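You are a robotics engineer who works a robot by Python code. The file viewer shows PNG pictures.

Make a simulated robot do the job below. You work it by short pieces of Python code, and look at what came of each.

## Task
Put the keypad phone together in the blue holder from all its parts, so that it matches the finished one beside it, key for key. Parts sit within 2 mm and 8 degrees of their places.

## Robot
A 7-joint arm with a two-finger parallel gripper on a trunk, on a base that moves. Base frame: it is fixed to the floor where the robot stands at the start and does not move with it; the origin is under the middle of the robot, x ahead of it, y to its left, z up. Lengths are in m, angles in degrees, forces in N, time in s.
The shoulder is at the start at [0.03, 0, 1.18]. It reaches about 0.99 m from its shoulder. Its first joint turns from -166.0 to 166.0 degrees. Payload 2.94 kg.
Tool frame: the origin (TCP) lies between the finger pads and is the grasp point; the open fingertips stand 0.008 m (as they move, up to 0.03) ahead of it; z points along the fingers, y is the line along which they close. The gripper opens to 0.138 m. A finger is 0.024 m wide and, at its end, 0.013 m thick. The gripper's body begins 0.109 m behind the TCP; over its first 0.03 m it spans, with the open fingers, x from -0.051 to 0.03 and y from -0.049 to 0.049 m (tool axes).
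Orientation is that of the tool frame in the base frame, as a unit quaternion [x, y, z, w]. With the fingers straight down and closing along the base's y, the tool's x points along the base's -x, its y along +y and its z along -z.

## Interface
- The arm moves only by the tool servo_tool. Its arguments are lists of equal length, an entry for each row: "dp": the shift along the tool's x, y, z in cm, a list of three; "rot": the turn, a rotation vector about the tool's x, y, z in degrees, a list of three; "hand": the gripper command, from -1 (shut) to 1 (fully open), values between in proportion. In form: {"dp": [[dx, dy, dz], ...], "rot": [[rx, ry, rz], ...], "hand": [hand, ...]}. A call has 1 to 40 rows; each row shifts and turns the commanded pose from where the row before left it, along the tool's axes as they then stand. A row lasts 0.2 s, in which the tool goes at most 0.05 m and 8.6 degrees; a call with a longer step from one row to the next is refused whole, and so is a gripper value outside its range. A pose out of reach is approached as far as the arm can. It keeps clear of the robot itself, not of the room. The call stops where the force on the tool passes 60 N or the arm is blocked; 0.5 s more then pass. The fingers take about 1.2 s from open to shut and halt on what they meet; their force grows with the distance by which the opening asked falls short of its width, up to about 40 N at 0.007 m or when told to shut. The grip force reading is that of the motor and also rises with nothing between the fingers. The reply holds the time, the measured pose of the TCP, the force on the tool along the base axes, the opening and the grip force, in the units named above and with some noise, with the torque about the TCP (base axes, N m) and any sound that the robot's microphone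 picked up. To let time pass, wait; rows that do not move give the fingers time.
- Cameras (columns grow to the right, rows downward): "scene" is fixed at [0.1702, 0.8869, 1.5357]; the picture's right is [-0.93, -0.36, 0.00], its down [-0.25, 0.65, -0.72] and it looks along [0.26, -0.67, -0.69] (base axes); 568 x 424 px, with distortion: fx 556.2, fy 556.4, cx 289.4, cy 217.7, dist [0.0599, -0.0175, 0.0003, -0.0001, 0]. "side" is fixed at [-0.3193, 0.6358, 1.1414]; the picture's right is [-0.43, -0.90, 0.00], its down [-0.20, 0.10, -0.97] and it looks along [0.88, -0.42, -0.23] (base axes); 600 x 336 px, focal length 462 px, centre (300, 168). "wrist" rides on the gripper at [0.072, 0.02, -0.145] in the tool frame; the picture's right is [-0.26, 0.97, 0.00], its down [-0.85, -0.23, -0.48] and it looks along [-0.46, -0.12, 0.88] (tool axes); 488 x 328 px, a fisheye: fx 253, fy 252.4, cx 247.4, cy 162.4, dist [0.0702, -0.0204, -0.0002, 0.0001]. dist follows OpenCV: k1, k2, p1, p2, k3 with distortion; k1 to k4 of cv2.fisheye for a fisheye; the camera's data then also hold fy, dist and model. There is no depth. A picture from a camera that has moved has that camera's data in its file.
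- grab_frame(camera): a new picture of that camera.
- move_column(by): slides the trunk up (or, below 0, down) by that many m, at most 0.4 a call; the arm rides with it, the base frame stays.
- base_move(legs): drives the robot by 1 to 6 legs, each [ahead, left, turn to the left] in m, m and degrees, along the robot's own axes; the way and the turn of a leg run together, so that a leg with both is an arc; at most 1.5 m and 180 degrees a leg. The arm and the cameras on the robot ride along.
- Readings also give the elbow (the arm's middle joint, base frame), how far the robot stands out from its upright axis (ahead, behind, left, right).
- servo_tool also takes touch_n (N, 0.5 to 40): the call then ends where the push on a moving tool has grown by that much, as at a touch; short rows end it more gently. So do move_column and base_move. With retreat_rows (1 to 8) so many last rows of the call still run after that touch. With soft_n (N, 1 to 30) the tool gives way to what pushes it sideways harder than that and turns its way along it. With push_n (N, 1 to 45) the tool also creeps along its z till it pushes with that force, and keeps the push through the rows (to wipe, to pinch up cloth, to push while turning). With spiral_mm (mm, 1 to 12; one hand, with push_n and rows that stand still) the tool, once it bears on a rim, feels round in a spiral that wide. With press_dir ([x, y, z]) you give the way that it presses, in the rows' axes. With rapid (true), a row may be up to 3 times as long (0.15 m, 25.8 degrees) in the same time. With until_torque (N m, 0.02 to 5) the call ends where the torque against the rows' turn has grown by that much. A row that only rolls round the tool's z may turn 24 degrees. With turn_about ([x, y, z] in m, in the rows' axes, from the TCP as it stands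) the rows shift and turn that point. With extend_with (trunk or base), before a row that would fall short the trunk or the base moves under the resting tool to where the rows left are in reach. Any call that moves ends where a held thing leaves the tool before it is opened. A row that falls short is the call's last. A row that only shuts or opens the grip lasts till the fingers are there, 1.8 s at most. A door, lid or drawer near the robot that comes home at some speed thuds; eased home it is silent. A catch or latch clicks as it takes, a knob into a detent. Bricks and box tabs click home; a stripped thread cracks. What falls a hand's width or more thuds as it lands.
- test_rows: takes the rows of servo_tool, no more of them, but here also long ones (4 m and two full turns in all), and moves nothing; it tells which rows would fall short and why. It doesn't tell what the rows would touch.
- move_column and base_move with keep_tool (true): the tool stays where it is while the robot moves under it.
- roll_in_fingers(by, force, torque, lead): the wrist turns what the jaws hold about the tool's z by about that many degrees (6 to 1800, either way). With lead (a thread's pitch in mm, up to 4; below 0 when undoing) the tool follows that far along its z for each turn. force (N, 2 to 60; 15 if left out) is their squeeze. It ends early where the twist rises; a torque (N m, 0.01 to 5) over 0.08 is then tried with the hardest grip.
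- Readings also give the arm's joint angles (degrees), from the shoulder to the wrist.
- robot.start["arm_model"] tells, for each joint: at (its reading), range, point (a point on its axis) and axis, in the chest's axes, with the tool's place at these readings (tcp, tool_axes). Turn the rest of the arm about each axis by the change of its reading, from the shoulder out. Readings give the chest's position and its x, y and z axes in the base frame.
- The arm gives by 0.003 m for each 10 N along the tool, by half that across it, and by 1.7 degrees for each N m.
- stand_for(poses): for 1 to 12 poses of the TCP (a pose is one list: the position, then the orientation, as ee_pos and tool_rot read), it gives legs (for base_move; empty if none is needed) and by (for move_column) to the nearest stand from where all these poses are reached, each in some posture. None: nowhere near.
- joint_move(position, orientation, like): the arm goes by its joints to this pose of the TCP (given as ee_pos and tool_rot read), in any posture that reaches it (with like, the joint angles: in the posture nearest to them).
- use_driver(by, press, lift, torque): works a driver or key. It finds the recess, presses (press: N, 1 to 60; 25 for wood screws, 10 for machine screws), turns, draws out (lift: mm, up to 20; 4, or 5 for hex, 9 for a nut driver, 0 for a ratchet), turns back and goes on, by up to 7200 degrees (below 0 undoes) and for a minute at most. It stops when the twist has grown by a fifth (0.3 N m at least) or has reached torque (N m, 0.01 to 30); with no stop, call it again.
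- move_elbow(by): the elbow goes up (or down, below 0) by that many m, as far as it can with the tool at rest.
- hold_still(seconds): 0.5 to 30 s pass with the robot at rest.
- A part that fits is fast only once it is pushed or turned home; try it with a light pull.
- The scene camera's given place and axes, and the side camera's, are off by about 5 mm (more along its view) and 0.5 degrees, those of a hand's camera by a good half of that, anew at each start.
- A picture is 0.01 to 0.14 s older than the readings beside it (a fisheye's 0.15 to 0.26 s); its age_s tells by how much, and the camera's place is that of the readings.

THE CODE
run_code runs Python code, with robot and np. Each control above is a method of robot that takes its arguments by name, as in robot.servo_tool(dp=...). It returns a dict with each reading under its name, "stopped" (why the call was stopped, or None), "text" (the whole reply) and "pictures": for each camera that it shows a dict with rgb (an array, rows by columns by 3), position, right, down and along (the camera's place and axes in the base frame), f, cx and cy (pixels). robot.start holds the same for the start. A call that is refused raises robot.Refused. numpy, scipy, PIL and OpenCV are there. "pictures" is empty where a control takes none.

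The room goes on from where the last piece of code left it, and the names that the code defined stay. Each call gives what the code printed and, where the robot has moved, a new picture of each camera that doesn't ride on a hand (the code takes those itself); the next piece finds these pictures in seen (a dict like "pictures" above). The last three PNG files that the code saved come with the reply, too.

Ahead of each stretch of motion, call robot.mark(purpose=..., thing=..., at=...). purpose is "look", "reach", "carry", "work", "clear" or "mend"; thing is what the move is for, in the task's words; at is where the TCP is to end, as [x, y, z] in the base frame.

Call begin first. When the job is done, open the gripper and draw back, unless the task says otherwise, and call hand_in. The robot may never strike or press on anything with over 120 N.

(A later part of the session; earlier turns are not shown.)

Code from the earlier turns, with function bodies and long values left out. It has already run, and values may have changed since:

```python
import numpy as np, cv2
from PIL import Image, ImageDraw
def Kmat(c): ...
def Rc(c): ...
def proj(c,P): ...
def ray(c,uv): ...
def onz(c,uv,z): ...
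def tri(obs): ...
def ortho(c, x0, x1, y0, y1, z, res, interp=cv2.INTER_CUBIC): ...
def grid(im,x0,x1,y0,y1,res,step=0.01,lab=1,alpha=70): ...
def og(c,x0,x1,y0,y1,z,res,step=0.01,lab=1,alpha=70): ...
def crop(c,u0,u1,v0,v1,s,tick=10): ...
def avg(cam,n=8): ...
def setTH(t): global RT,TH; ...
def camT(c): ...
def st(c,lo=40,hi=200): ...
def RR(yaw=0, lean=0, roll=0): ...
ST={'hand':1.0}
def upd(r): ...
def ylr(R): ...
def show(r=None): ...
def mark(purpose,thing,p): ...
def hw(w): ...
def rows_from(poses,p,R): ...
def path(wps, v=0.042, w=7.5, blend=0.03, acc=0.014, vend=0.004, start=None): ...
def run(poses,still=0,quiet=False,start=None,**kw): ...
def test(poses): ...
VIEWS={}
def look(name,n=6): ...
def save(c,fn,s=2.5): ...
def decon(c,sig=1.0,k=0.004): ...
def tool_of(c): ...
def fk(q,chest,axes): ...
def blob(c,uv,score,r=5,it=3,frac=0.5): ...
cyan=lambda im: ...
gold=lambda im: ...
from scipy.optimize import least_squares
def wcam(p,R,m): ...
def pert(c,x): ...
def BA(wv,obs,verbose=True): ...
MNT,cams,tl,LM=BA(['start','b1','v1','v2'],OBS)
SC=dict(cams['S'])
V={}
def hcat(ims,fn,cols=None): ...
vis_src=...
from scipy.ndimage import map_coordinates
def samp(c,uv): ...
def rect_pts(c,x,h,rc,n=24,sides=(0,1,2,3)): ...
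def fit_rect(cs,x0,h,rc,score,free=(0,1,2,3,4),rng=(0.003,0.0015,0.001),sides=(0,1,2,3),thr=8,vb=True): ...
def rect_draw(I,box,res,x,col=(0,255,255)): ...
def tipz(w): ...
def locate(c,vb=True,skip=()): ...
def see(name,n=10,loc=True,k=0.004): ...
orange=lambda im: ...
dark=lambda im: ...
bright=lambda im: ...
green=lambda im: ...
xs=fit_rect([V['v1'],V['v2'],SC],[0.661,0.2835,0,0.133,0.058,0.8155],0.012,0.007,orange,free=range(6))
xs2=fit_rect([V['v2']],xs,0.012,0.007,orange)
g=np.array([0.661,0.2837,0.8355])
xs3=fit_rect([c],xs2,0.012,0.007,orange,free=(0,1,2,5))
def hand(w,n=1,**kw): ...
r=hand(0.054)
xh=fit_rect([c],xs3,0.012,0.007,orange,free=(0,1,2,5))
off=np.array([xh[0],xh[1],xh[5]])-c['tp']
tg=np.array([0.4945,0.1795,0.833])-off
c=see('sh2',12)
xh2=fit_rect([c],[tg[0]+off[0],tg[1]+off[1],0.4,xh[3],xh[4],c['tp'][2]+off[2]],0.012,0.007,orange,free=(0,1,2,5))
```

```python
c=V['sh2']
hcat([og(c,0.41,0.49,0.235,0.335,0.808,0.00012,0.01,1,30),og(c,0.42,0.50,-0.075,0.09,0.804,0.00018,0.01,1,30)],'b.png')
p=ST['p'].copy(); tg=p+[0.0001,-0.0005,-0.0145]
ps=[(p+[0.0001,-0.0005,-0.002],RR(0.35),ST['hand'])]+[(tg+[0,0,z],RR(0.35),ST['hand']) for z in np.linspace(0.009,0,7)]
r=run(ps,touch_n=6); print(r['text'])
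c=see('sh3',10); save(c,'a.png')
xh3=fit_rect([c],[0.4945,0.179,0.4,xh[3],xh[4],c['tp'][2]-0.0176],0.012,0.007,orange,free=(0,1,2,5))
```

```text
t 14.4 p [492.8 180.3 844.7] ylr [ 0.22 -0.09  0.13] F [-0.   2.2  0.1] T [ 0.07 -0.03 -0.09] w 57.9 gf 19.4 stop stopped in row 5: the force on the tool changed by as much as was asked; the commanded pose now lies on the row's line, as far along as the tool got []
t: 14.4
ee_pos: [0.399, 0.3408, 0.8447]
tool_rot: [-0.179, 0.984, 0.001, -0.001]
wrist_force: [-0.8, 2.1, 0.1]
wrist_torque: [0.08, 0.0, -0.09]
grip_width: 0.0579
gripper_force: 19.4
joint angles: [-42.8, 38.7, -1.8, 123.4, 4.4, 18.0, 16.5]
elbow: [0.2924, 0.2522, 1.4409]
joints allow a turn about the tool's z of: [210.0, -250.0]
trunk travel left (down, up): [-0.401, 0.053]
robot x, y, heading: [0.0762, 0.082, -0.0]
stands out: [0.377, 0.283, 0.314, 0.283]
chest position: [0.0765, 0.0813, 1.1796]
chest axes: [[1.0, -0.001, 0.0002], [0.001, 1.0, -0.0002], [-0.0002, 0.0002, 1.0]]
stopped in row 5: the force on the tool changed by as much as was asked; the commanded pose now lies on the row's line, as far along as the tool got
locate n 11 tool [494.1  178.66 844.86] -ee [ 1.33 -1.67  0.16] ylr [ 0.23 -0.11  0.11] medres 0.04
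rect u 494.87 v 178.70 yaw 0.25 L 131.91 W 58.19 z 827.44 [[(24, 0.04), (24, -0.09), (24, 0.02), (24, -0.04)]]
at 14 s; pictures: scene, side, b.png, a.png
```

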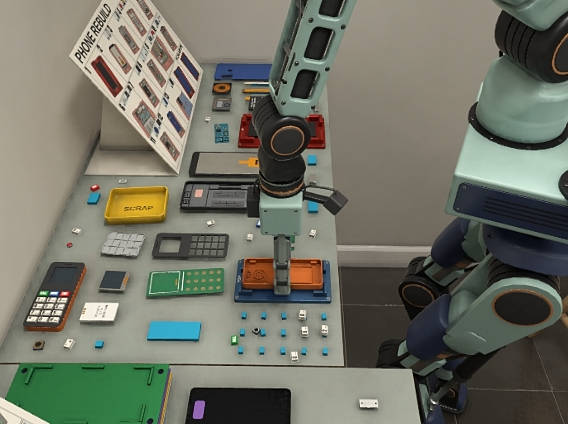

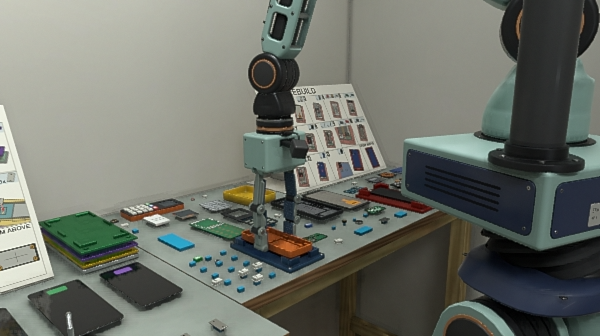

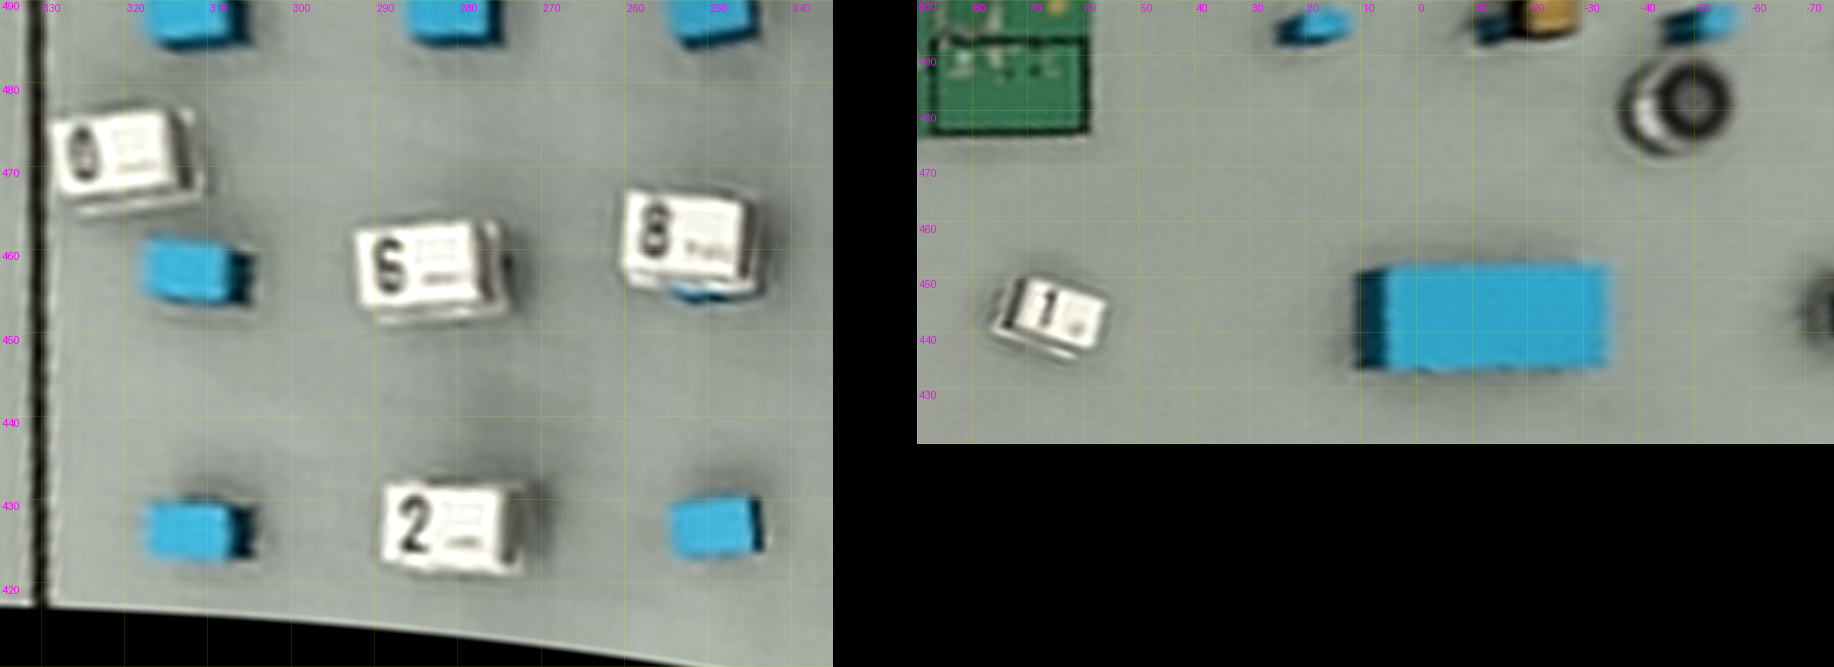

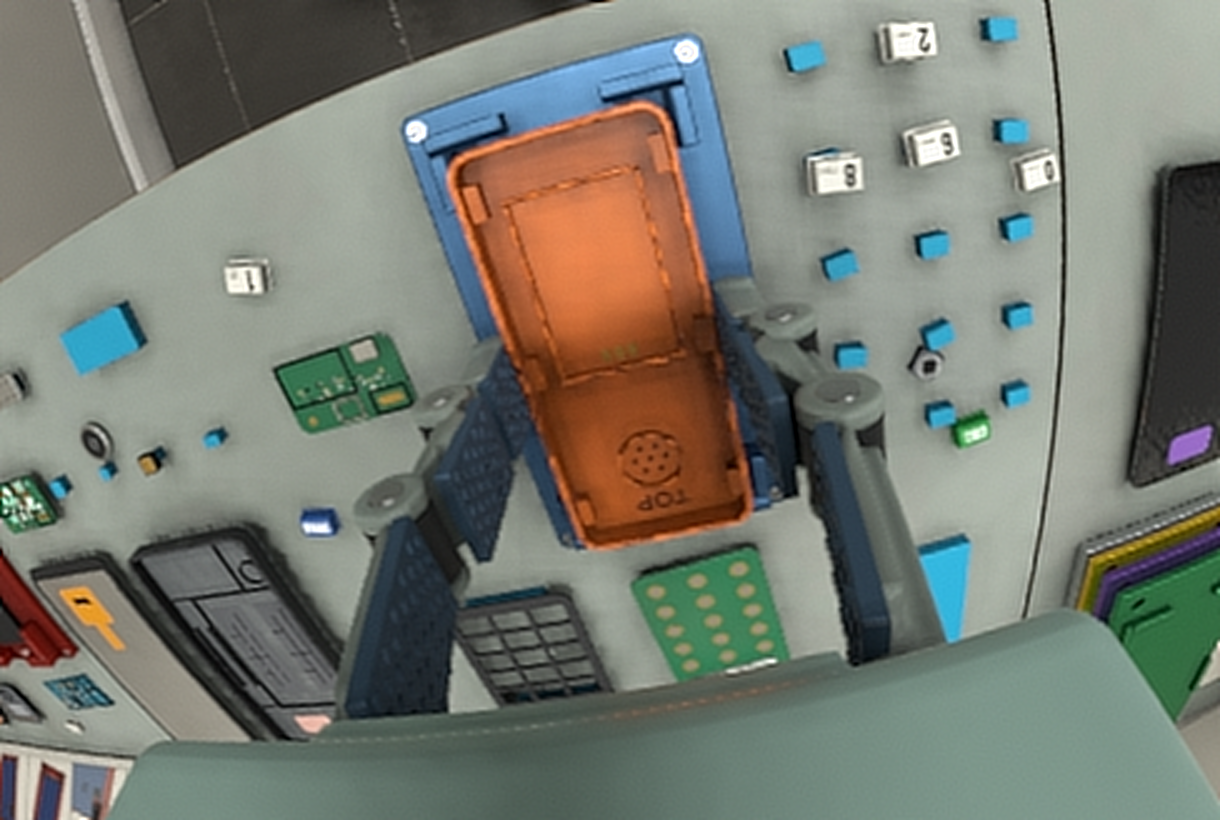

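```python
p=ST['p'].copy(); R=ST['R']
ps=[(p+[0,0.0005,0],R,ST['hand'])]+[(p+[0,0.0005,-z],R,ST['hand']) for z in np.linspace(0.0012,0.0105,8)]
r=run(ps,touch_n=8)
c=see('sh4',10); save(c,'a.png')
xh3=fit_rect([c],[0.4945,0.179,0.4,xh[3],xh[4],c['tp'][2]-0.0176],0.012,0.007,orange,free=(0,1,2,5))
```

```text
t 16.6 p [492.  180.4 840.5] ylr [ 0.22 -0.07  0.25] F [0.3 2.  1.4] T [ 0.02 -0.02 -0.01] w 57.9 gf 19.3 stop stopped in row 8: the force on the tool changed by as much as was asked; the commanded pose now lies on the row's line, as far along as the tool got []
locate n 10 tool [493.04 178.7  839.44] -ee [ 1.08 -1.72 -1.06] ylr [ 0.22 -0.11  0.27] medres 0.05
rect u 493.72 v 178.82 yaw 0.26 L 131.91 W 58.19 z 822.05 [[(24, 0.02), (24, -0.13), (24, 0.0), (24, -0.02)]]
at 17 s; pictures: scene, side, a.png
```

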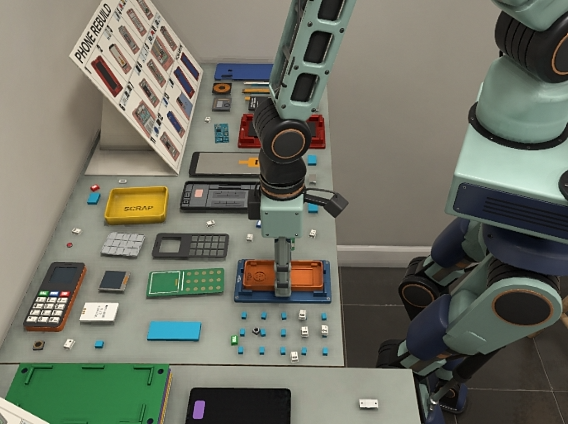

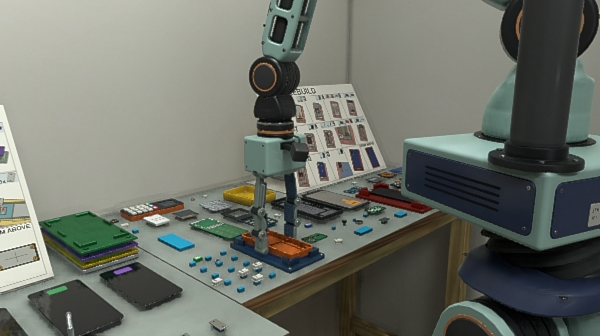

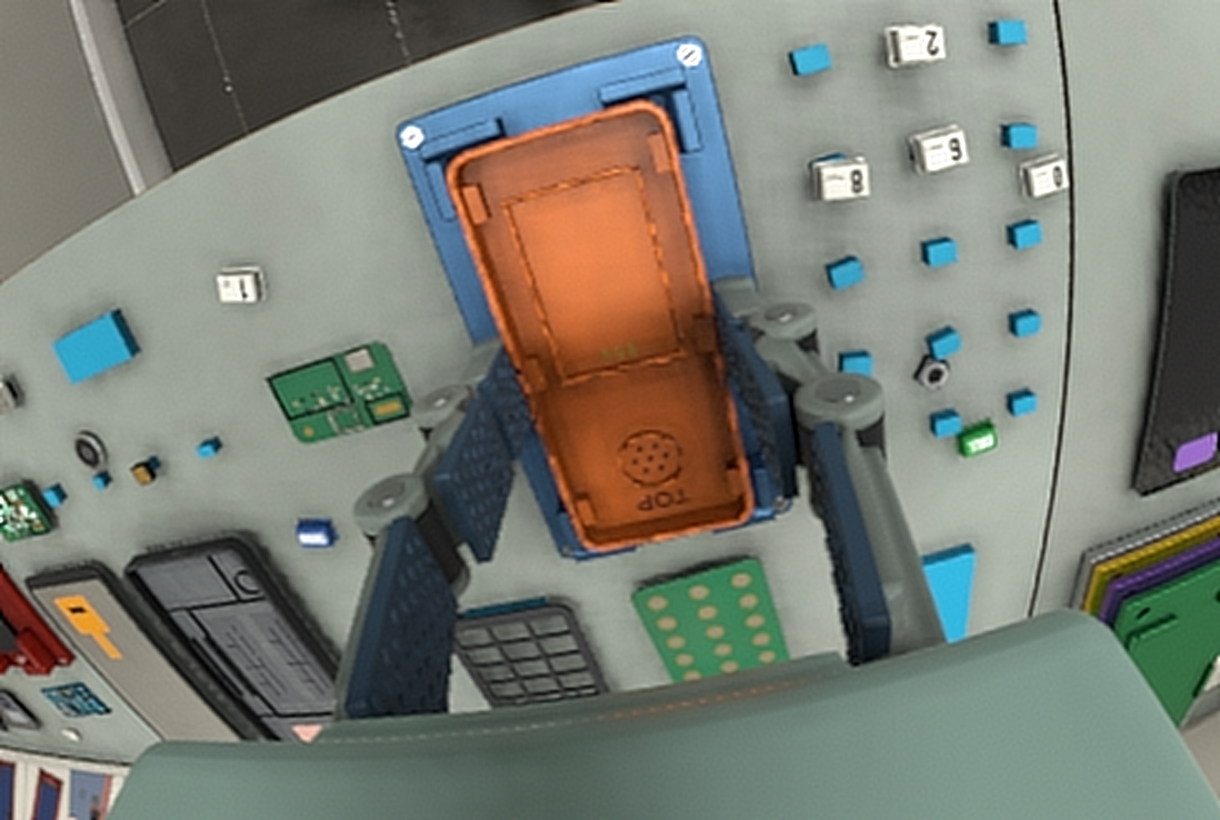

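```python
mark('work','back shell',ST['p']-[0,0,0.001])
p=ST['p'].copy(); R=ST['R']
r=run([(p+[0,0.0003,-0.0015],R,ST['hand']),(p+[0,0.0003,-0.003],R,ST['hand'])],still=2)
c=see('sh5',10)
xh3=fit_rect([c],[0.4945,0.179,0.4,xh[3],xh[4],c['tp'][2]-0.0176],0.012,0.007,orange,free=(0,1,2,5))
I=og(c,0.42,0.57,0.14,0.22,xh3[5]-0.011,0.00012,0.005,2,30); I.save('a.png')
hcat([og(V[k],0.46,0.505,-0.075,-0.025,0.803,0.0001,0.005,2,30) for k in ('sh2','sh3','sh5')]+[og(SC,0.46,0.505,-0.075,-0.025,0.803,0.0001,0.005,2,30)],'b.png',2)
```

```text
t 17.4 p [492.  180.5 840.3] ylr [ 0.22 -0.11  0.02] F [0.6 3.6 8.6] T [-0.09  0.04 -0.03] w 57.9 gf 19.3 stop None []
locate n 11 tool [493.11 178.7  839.56] -ee [ 1.12 -1.82 -0.74] ylr [ 0.28 -0.1   0.03] medres 0.07
rect u 493.80 v 178.75 yaw 0.34 L 131.91 W 58.19 z 822.18 [[(24, 0.02), (24, -0.09), (24, -0.01), (24, -0.03)]]
at 17 s; pictures: scene, side, a.png, b.png
```

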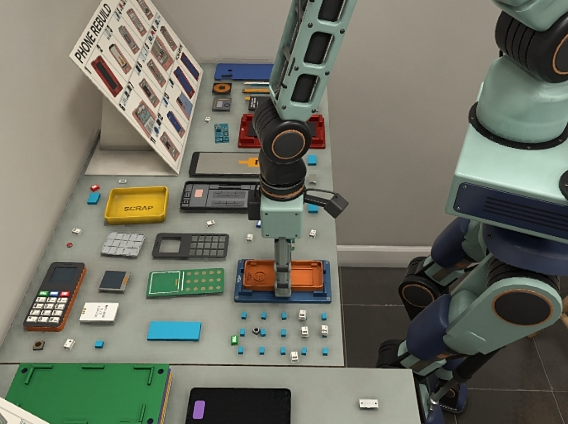

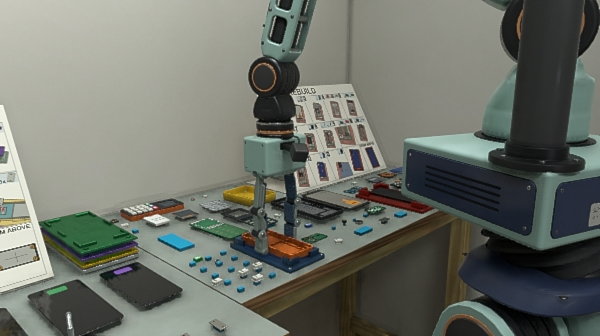

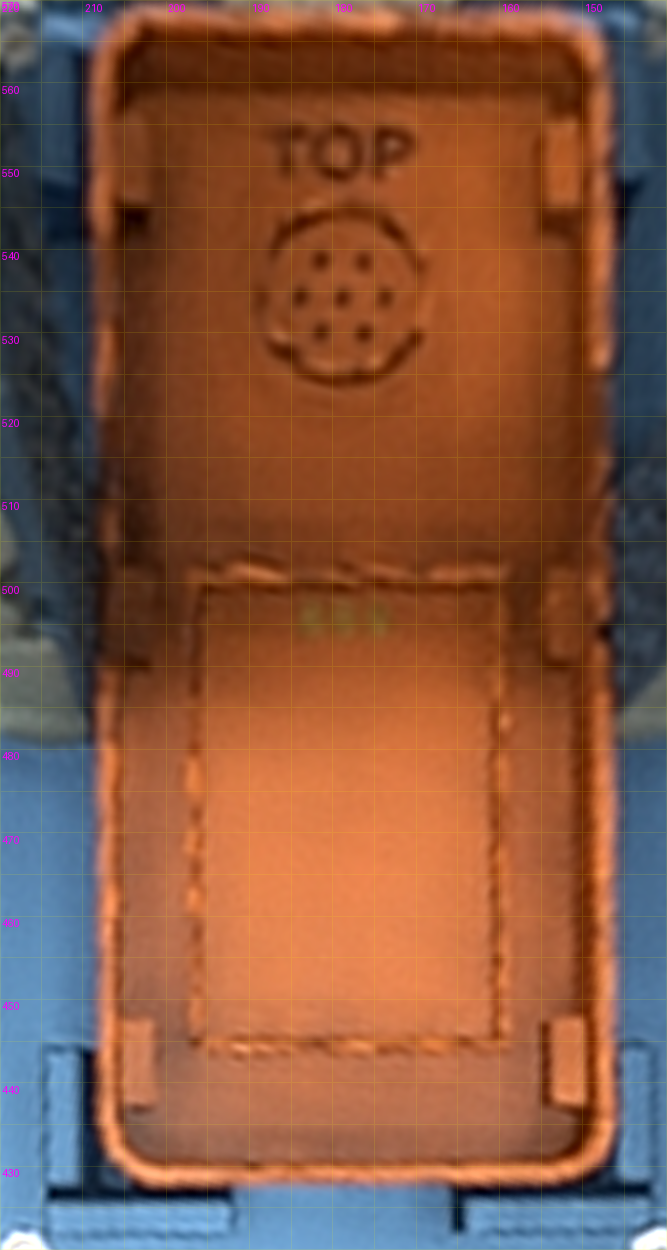

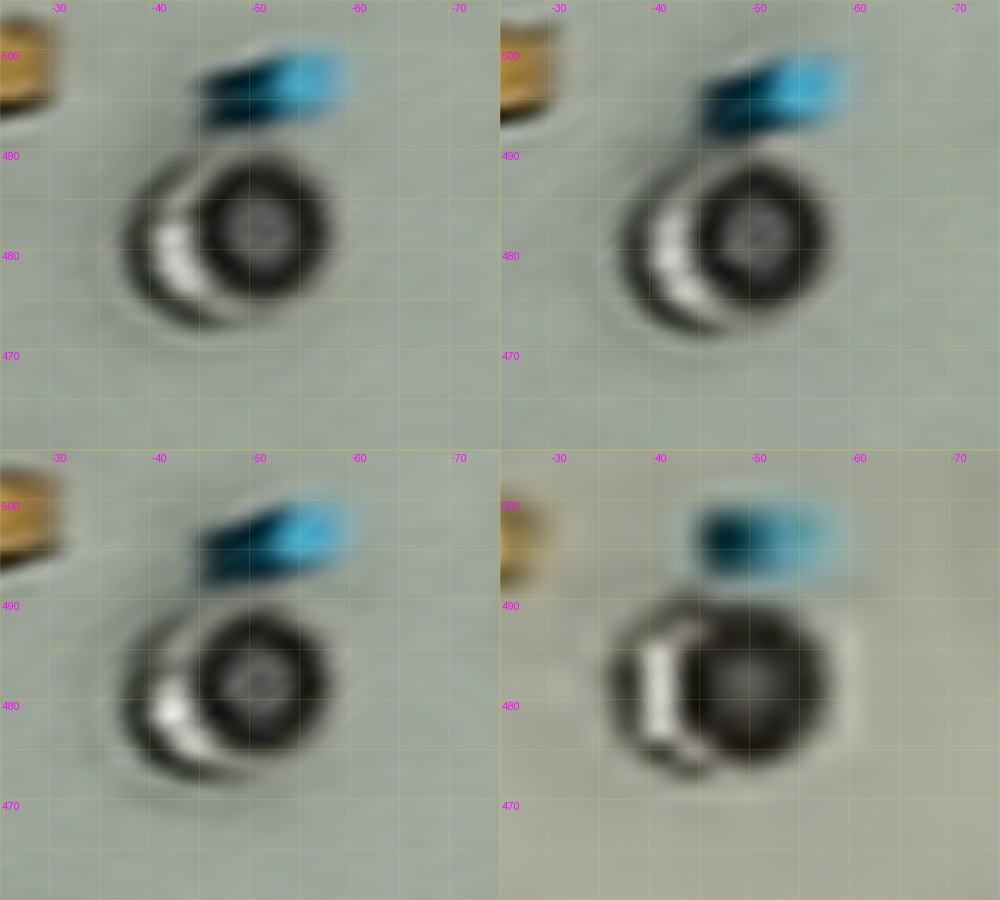

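```python
SH=xh3.copy()
STD=('t:','ee_pos','tool_rot','wrist_','grip','joint','elbow','trunk','robot x','stands','chest','mean force')
def show(r=None):
    r=r or ST['r']
    ex=[l for l in r['text'].split('\n') if not l.startswith(STD)]
    print('t %.1f ee'%r['t'],(RT@np.array(r['ee_pos'])*1000).round(1),'ylr',ylr(ST['R']).round(2),'F',(RT@np.array(r.get('mean force',r['wrist_force']))).round(1),'T',(RT@np.array(r['wrist_torque'])).round(2),'w %.1f'%(r['grip_width']*1000),'gf',r['gripper_force'],[e[:110] for e in ex])
p=ST['p'].copy(); R=ST['R']
mark('clear','back shell',p+[0,0,0.035])
run([(p+[0,-0.0003,0.0025],R,hw(0.068)),(p+[0,-0.0003,0.0025],R,hw(0.068))])
ST['p']=p
tg=np.array([0.480,-0.049,0.850])
mark('reach','speaker',tg-[0,0,0.019])
run(path([(p+[0,0,0.04],),(tg+[0,0.03,0.02],RR(0),hw(0.028)),(tg,)],blend=0.025))
c=see('sp0',12); save(c,'a.png')
hcat([og(c,0.455,0.515,-0.09,-0.01,0.8035,0.0001,0.005,2,30)],'b.png')
```

```text
t 18.8 ee [492.  180.4 839.2] ylr [ 0.22 -0.11  0.02] F [ 0.3 -0.6 -0.7] T [-0.01 -0.01  0.01] w 68.2 gf 0.0 []
t 21.3 ee [479.2 -46.7 848.4] ylr [-0.12  0.27  0.19] F [ 0.  -0.8  0.4] T [0.02 0.02 0.02] w 28.1 gf 0.1 []
locate n 0 tool [479.19 -46.68 848.4 ] -ee [0. 0. 0.] ylr [-0.    0.23  0.29] medres None
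at 21 s; pictures: scene, side, a.png, b.png
```

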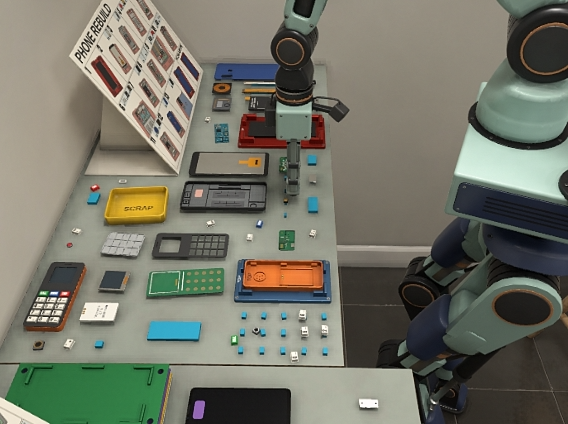

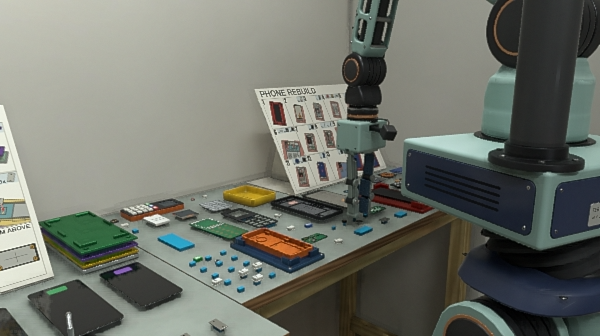

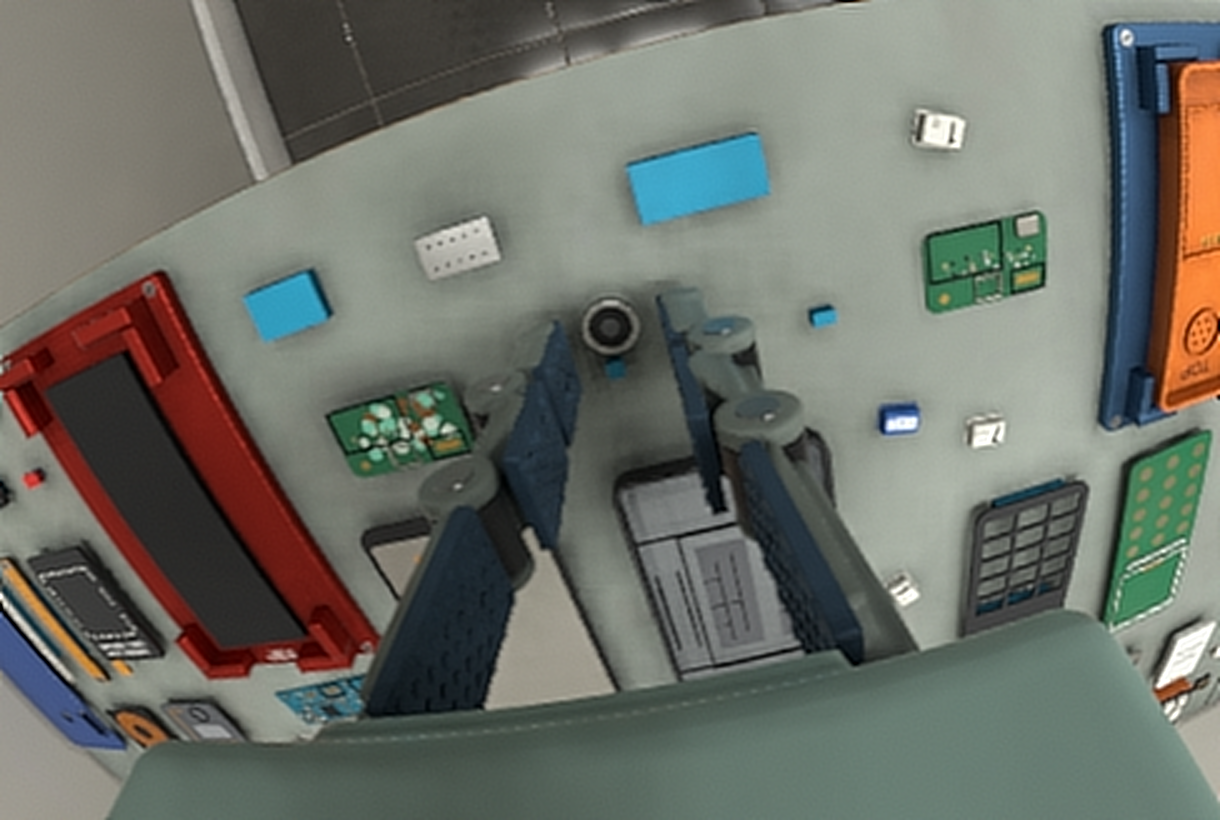

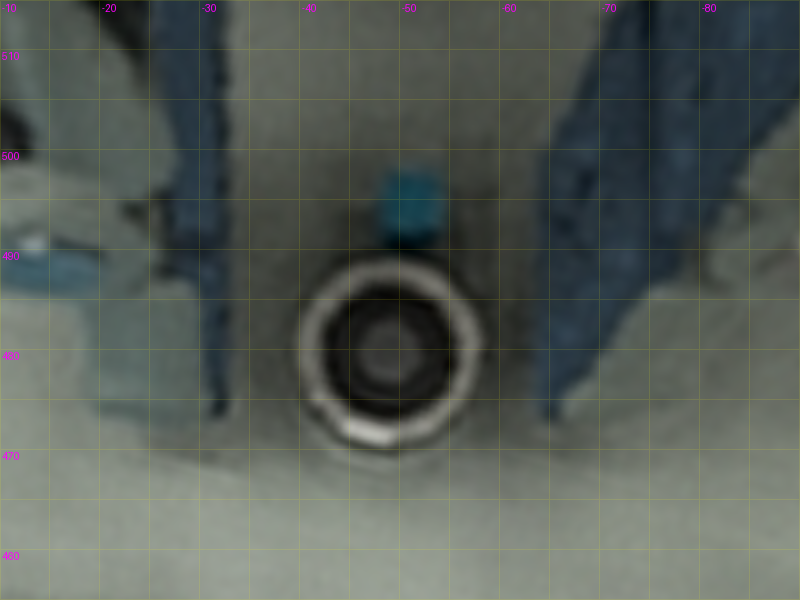

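```python
c=V['sp0']; hcat([crop(c,205,295,100,170,10)],'b.png')
p=ST['p'].copy(); g=np.array([0.4795,-0.0488,0.8335])
ps=path([(g+[0,0,0.008],RR(0),hw(0.024)),(g,)],v=0.01)
run(ps)
ps=[(g-[0,0,z],RR(0),ST['hand']) for z in np.arange(0.001,0.0081,0.001)]
r=run(ps,touch_n=2,start=(g,RR(0)))
c=see('sp1',10,loc=False); save(c,'a.png')
```

```text
t 22.1 ee [480.4 -50.1 832.9] ylr [-0.01 -0.02 -0.11] F [-0.2  0.2 -0.1] T [0.   0.   0.04] w 24.2 gf 0.0 []
t 23.9 ee [479.7 -50.6 828.9] ylr [-0.12 -0.02 -0.11] F [-0.3  0.7  0.1] T [-0.02  0.01 -0.02] w 24.2 gf 0.1 ['stopped in row 7: the force on the tool changed by as much as was asked; the commanded pose now lies on the ro']
at 24 s; pictures: scene, side, b.png, a.png
```

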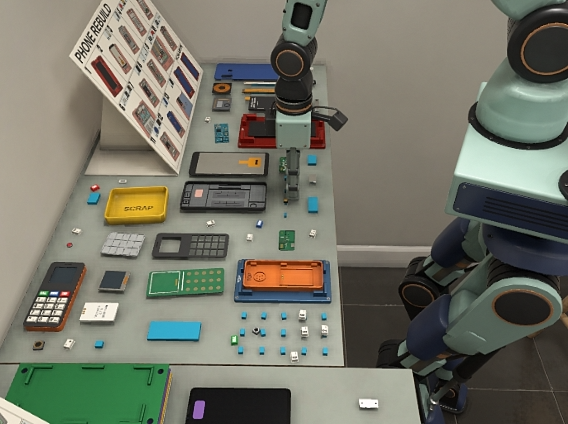

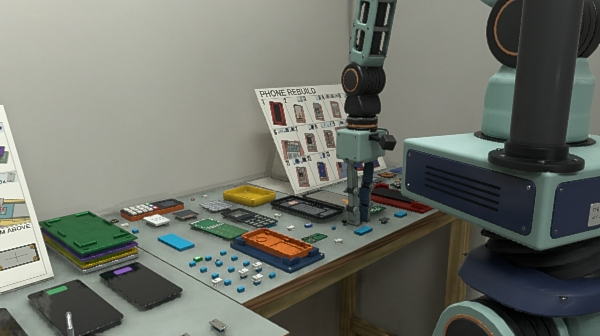

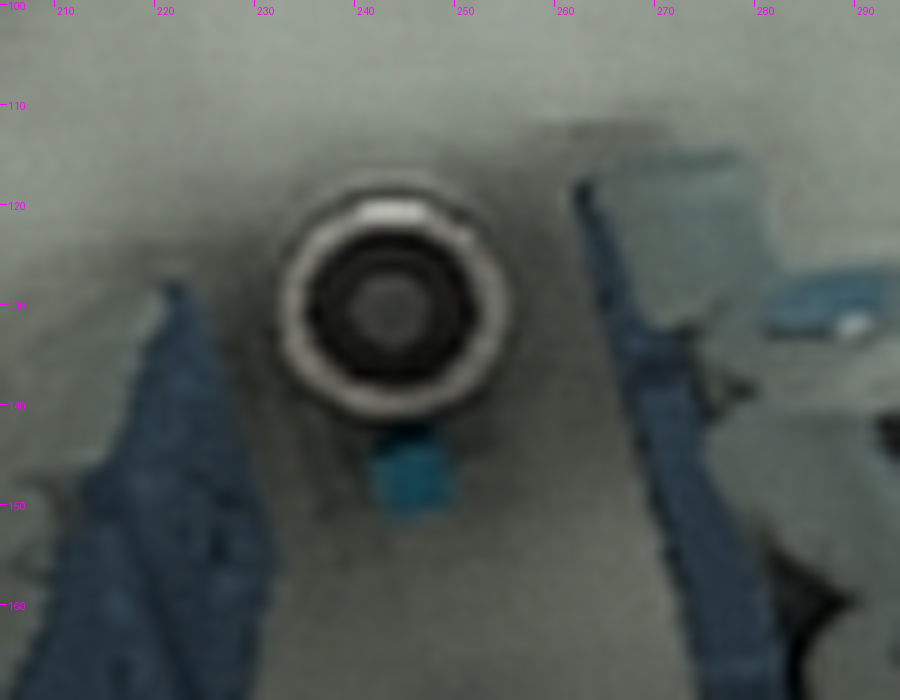

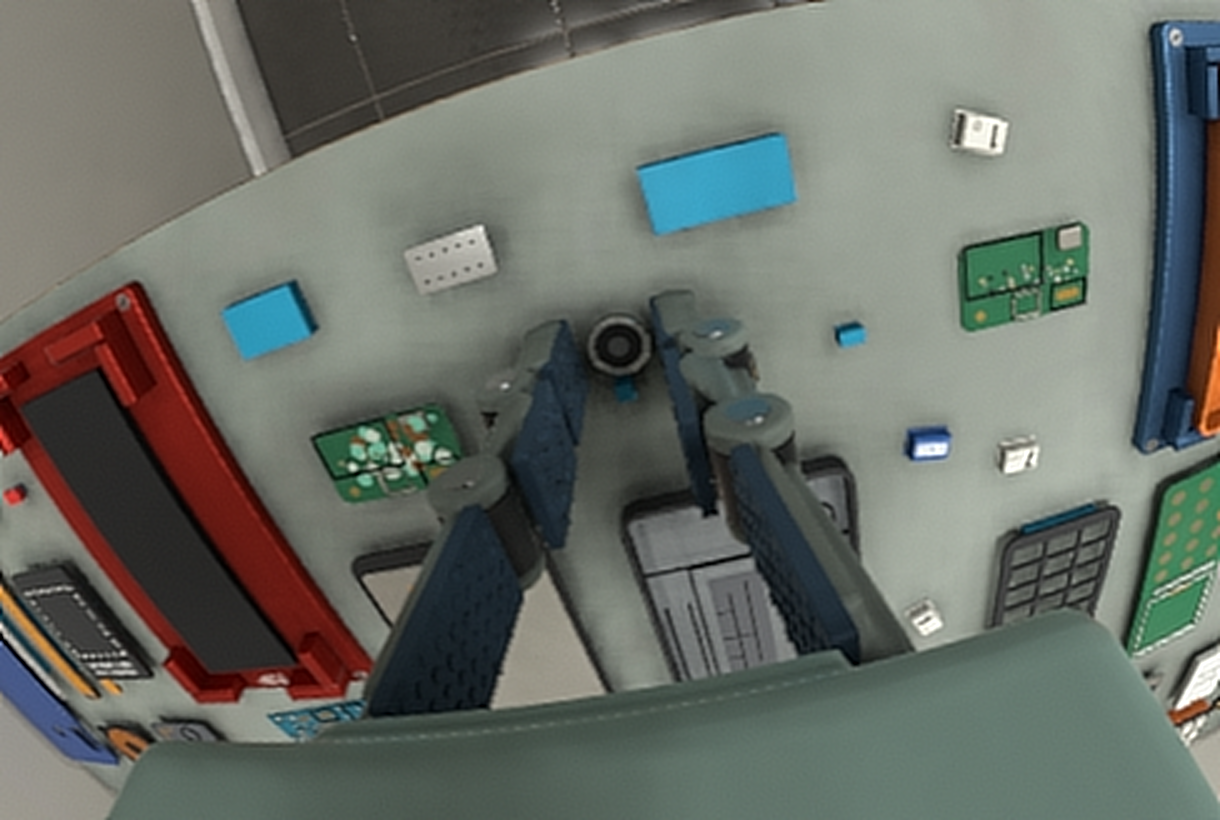

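```python
c=V['sp1']; I=og(c,0.46,0.50,-0.075,-0.025,c['tp'][2]-0.0299+0.003,0.0001,0.005,2,30)
p=ST['p'].copy()
run([(p+[0,0.0006,0.0012],RR(0),ST['hand'])])
hand(0.014)
c=see('sp2',10,loc=False)
hcat([I,og(c,0.46,0.50,-0.075,-0.025,c['tp'][2]-0.0299+0.002,0.0001,0.005,2,30)],'a.png')
```

```text
t 24.3 ee [479.4 -49.9 831.1] ylr [-0.12 -0.41  0.31] F [-0.2 -0.6  0.5] T [ 0.    0.   -0.01] w 24.2 gf 0.0 []
t 25.2 ee [479.5 -50.5 833.2] ylr [ 0.44 -0.41  0.31] F [-0.2 -0.3  1.5] T [ 0.03 -0.03 -0.02] w 13.1 gf 1.1 []
at 25 s; pictures: scene, side, a.png
```

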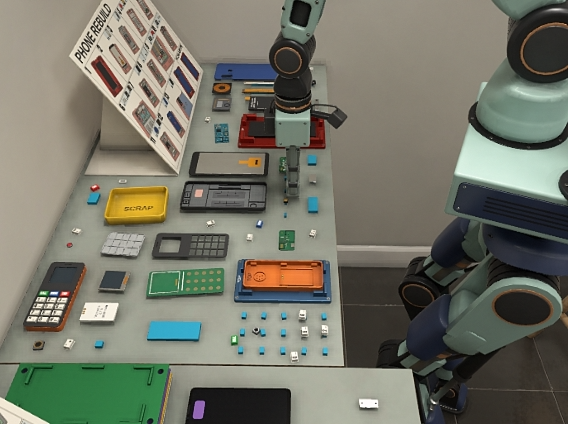

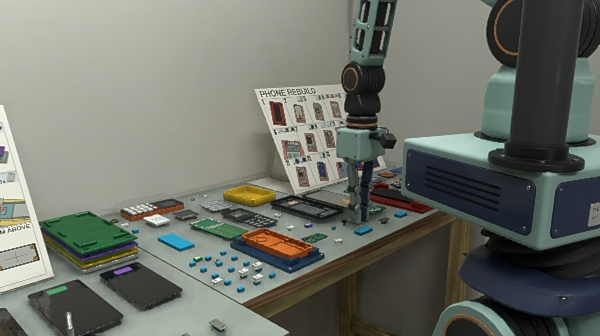

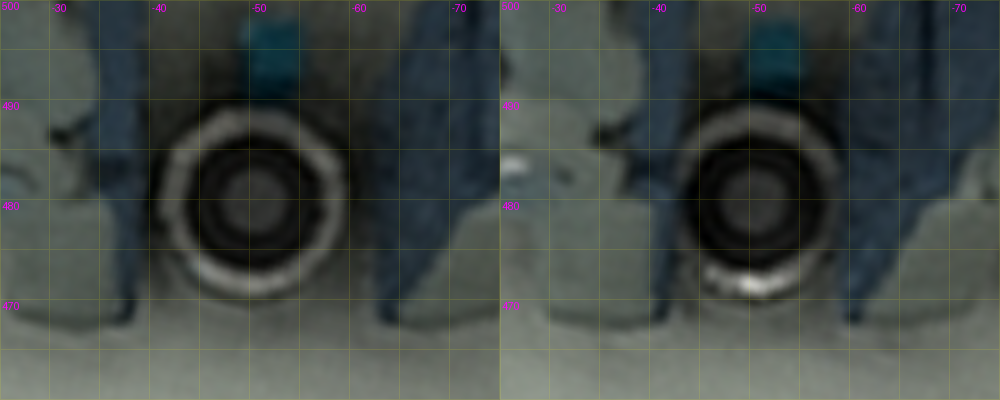

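```python
src=r'''
from scipy.ndimage import gaussian_filter
def patch(c,P,hs,res=0.0005):
    t=np.arange(-hs[0],hs[0]+1e-9,res); s=np.arange(-hs[1],hs[1]+1e-9,res); A,B=np.meshgrid(t,s,indexing='ij')
    uv=proj(c,np.c_[P[0]+A.ravel(),P[1]+B.ravel(),np.full(A.size,P[2])])
    im=c.get('raw',c['rgb'])
    if not((uv>1).all() and (uv<np.array([im.shape[1]-2,im.shape[0]-2])).all()): return None,uv
    return np.stack([map_coordinates(im[...,k],[uv[:,1],uv[:,0]],order=1) for k in range(3)],-1).reshape(A.shape+(3,)),uv
def match(ref,c,P,hs,srch=0.004,res=0.0004):
    a,_=patch(ref,P,hs,res); b,_=patch(c,P,(hs[0]+srch,hs[1]+srch),res)
    if a is None or b is None: return None
    m=cv2.matchTemplate(b.astype(np.float32),a.astype(np.float32),cv2.TM_CCOEFF_NORMED); i,j=np.unravel_index(m.argmax(),m.shape)
    if min(i,j)==0 or i==m.shape[0]-1 or j==m.shape[1]-1: return None
    sub=lambda l,c_,r: 0.5*(l-r)/(l-2*c_+r)
    d=np.array([(i+sub(m[i-1,j],m[i,j],m[i+1,j]))*res-srch,(j+sub(m[i,j-1],m[i,j],m[i,j+1]))*res-srch,0])
    return d,m[i,j]
def rel(ref,c,pts,vb=True,thr=0.8,sig=0.002):
    # tool position of view c from flat patches seen in view ref
    p=c['tp'].copy(); R=c['tR']
    for it in range(2):
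        cc=dict(c,**wcam(p,R,MNT)); ob=[]
        for P in pts:
            m=match(ref,cc,P[:3],P[3:5],0.004 if it==0 else 0.002)
            if m and m[1]>thr: ob.append((np.array(P[:3]),proj(cc,np.array(P[:3])+m[0])[0],m[1]))
        if len(ob)<2: print('rel failed',len(ob)); return c['tp']
        f=lambda q: np.r_[(proj(wcam(q,R,MNT),[o[0] for o in ob])-np.array([o[1] for o in ob])).ravel()/0.15,(q-c['tp'])/sig]
        p=least_squares(f,p,loss='cauchy',x_scale=0.001).x
    if vb: print('rel n',len(ob),'tool',(p*1000).round(2),'-ee',((p-c['ee'])*1000).round(2),'res',(np.abs(f(p)[:-3]).reshape(-1,2).max(1)*.15).round(2))
    return p
def setp(c,p):
    c.update(wcam(p,c['tR'],MNT)); c['tp']=np.array(p); return c
'''
open('vis2.py','w').write(src); exec(src)
pts=[(0.4422,-0.0133,0.8035,0.012,0.024),(0.443,-0.153,0.8035,0.011,0.016),(0.443,-0.092,0.806,0.010,0.014),(0.49,0.081,0.8005,0.016,0.026),(0.495,0.019,0.8035,0.005,0.006)]
for k in ('sp0','sp1','sp2'): rel(V['sp1'],V[k],pts); print('   cam-reported',(tool_of(VIEWS[k])[0]*1000).round(1))
for k in ('sp0','sp1','sp2'): rel(SC,V[k],pts,thr=0.6)
hcat([crop(V[k],205,295,100,170,8) for k in ('sp1','sp2')]+[crop(camT(avg('side',4)),335,375,195,230,18)],'a.png',2)
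```

```text
rel n 5 tool [478.89 -48.01 847.69] -ee [-0.29 -1.34 -0.71] res [0.09 0.23 0.12 0.17 0.09]
   cam-reported [480.  -47.2 849.5]
rel n 5 tool [479.65 -50.59 828.89] -ee [-0.   -0.   -0.01] res [0.01 0.01 0.01 0.01 0.01]
   cam-reported [481.1 -49.6 831.1]
rel n 5 tool [479.42 -50.58 830.08] -ee [-0.05 -0.07 -3.12] res [0.01 0.15 0.09 0.15 0.06]
   cam-reported [479.6 -49.7 833.2]
rel n 3 tool [480.85 -47.36 850.35] -ee [ 1.66 -0.68  1.95] res [0.76 0.9  0.08]
rel n 2 tool [481.14 -49.78 830.96] -ee [1.48 0.8  2.06] res [0.03 0.6 ]
rel n 2 tool [481.19 -49.85 832.34] -ee [ 1.72  0.66 -0.86] res [0.3  0.08]
at 25 s; pictures: a.png
```

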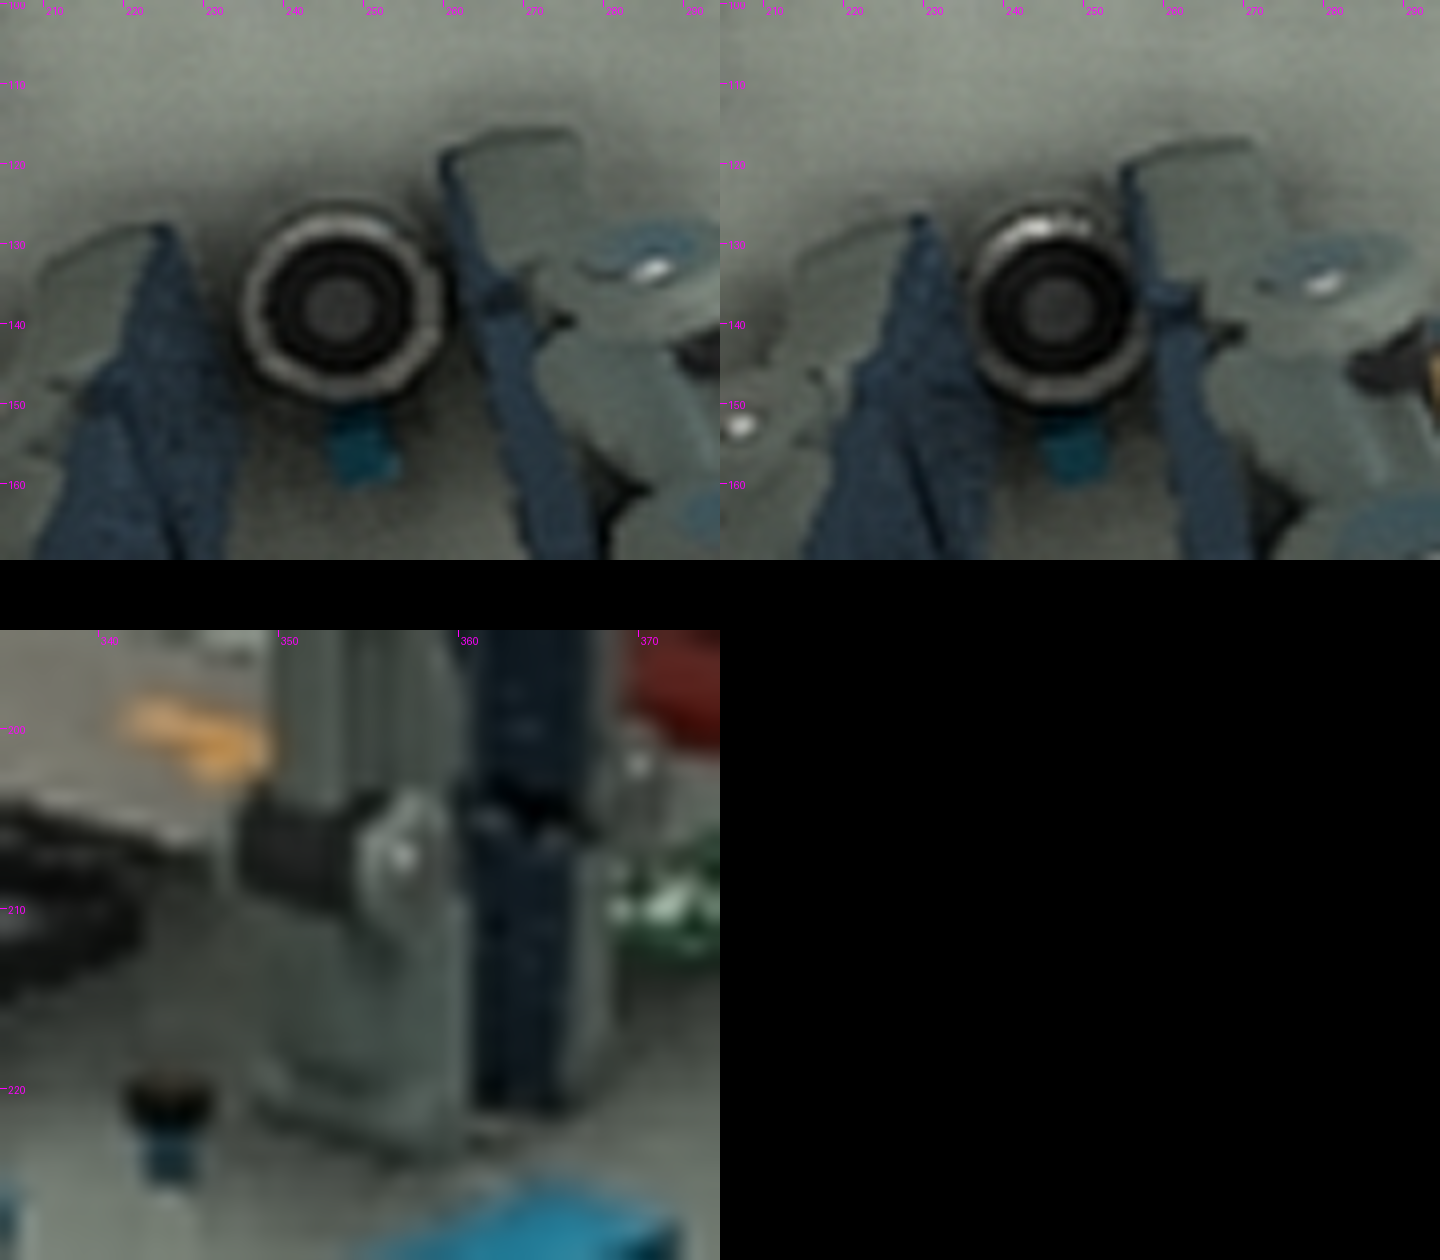

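```python
r=upd(robot.hold_still(seconds=0.5)); show()
c=see('sp3',10,loc=False); rel(V['sp1'],c,pts)
hcat([crop(V[k],205,295,100,170,8) for k in ('sp2','sp3')],'a.png',2)
```

```text
t 25.7 ee [479.5 -50.4 833. ] ylr [ 0.44 -0.41  0.31] F [-0.3 -2.2  5. ] T [-0.03  0.01  0.  ] w 13.1 gf 1.8 []
rel n 5 tool [479.69 -51.49 831.74] -ee [ 0.18 -1.07 -1.26] res [0.12 0.22 0.09 0.07 0.07]
at 26 s; pictures: scene, side, a.png
```

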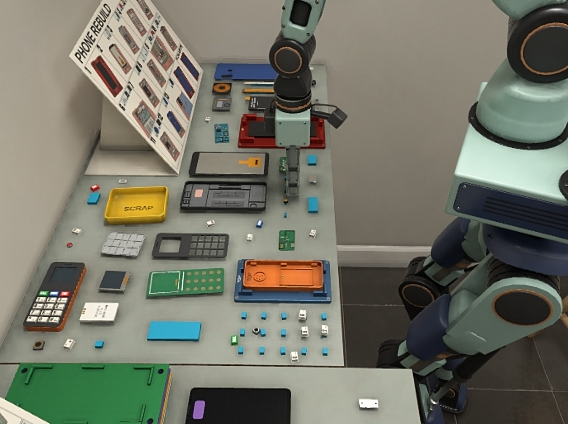

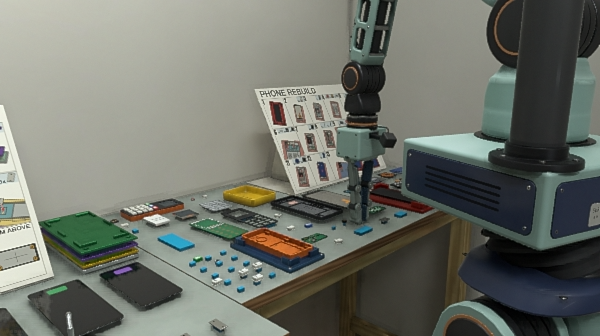

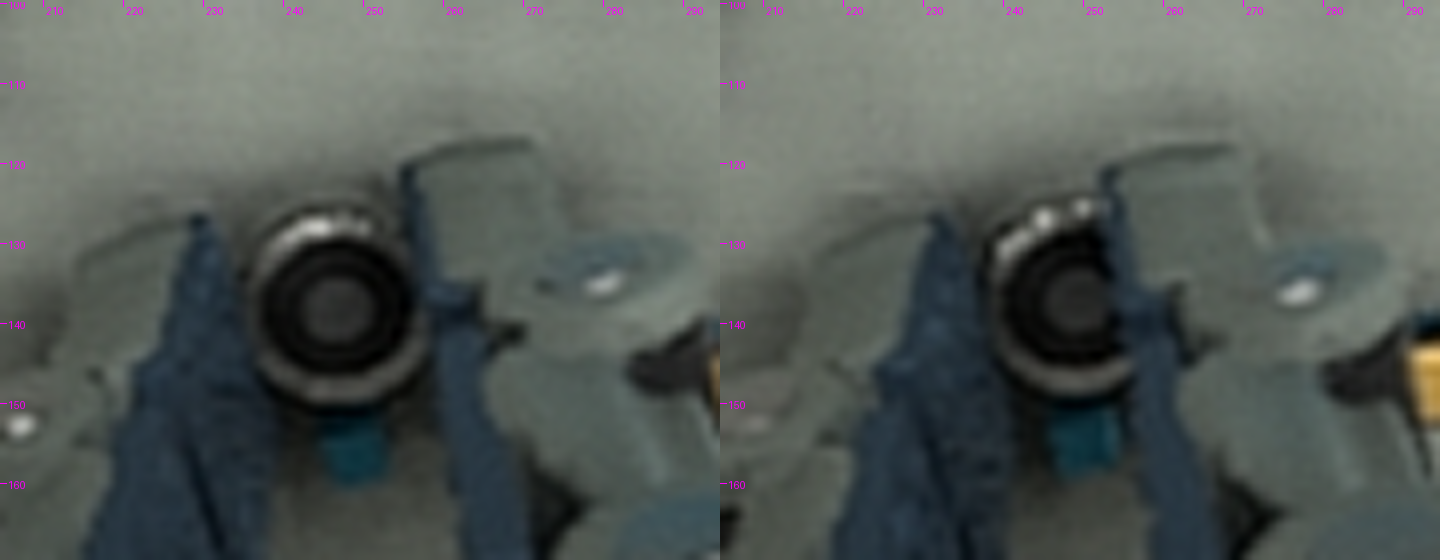

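```python
mark('mend','speaker',[0.4795,-0.0500,0.829])
def step(d,w=None,still=0,rot=(0,0,0),**kw):
    # small shift of the commanded pose, bench axes
    R=ST['R']; h=ST['hand'] if w is None else (hw(w) if w>=0 else -1.0)
    ds=d if np.ndim(d)==2 else [d]
    dp=[[float(x) for x in R.T@np.array(q,float)*100] for q in ds]+[[0,0,0]]*still
    ro=[[float(x) for x in R.T@np.array(rot,float)/len(ds)]]*len(ds)+[[0,0,0]]*still
    r=upd(robot.servo_tool(dp=dp,rot=ro,hand=[h]*len(dp),**kw)); ST['hand']=h; show(); return r
step([[0,0,0.002],[0,0,0]],w=0.025,still=2)
step([[0,0,-0.0017],[0,0,-0.0017]],still=2)
c=see('sp4',10,loc=False); setp(c,rel(V['sp1'],c,pts))
og(c,0.46,0.50,-0.075,-0.025,0.802,0.0001,0.005,2,30).save('a.png')
```

```text
t 26.6 ee [480.8 -49.1 832.1] ylr [ 0.44 -0.41  0.31] F [0.1 0.  0.4] T [ 0.01  0.04 -0.01] w 25.0 gf 0.1 []
t 27.5 ee [481.2 -49.3 829.8] ylr [ 0.44 -0.41  0.31] F [-0.3  0.6  0.7] T [ 0.   -0.02 -0.02] w 25.0 gf 0.0 []
rel n 5 tool [479.32 -50.1  828.97] -ee [-1.86 -0.76 -0.83] res [0.09 0.23 0.13 0.21 0.07]
at 28 s; pictures: scene, side, a.png
```

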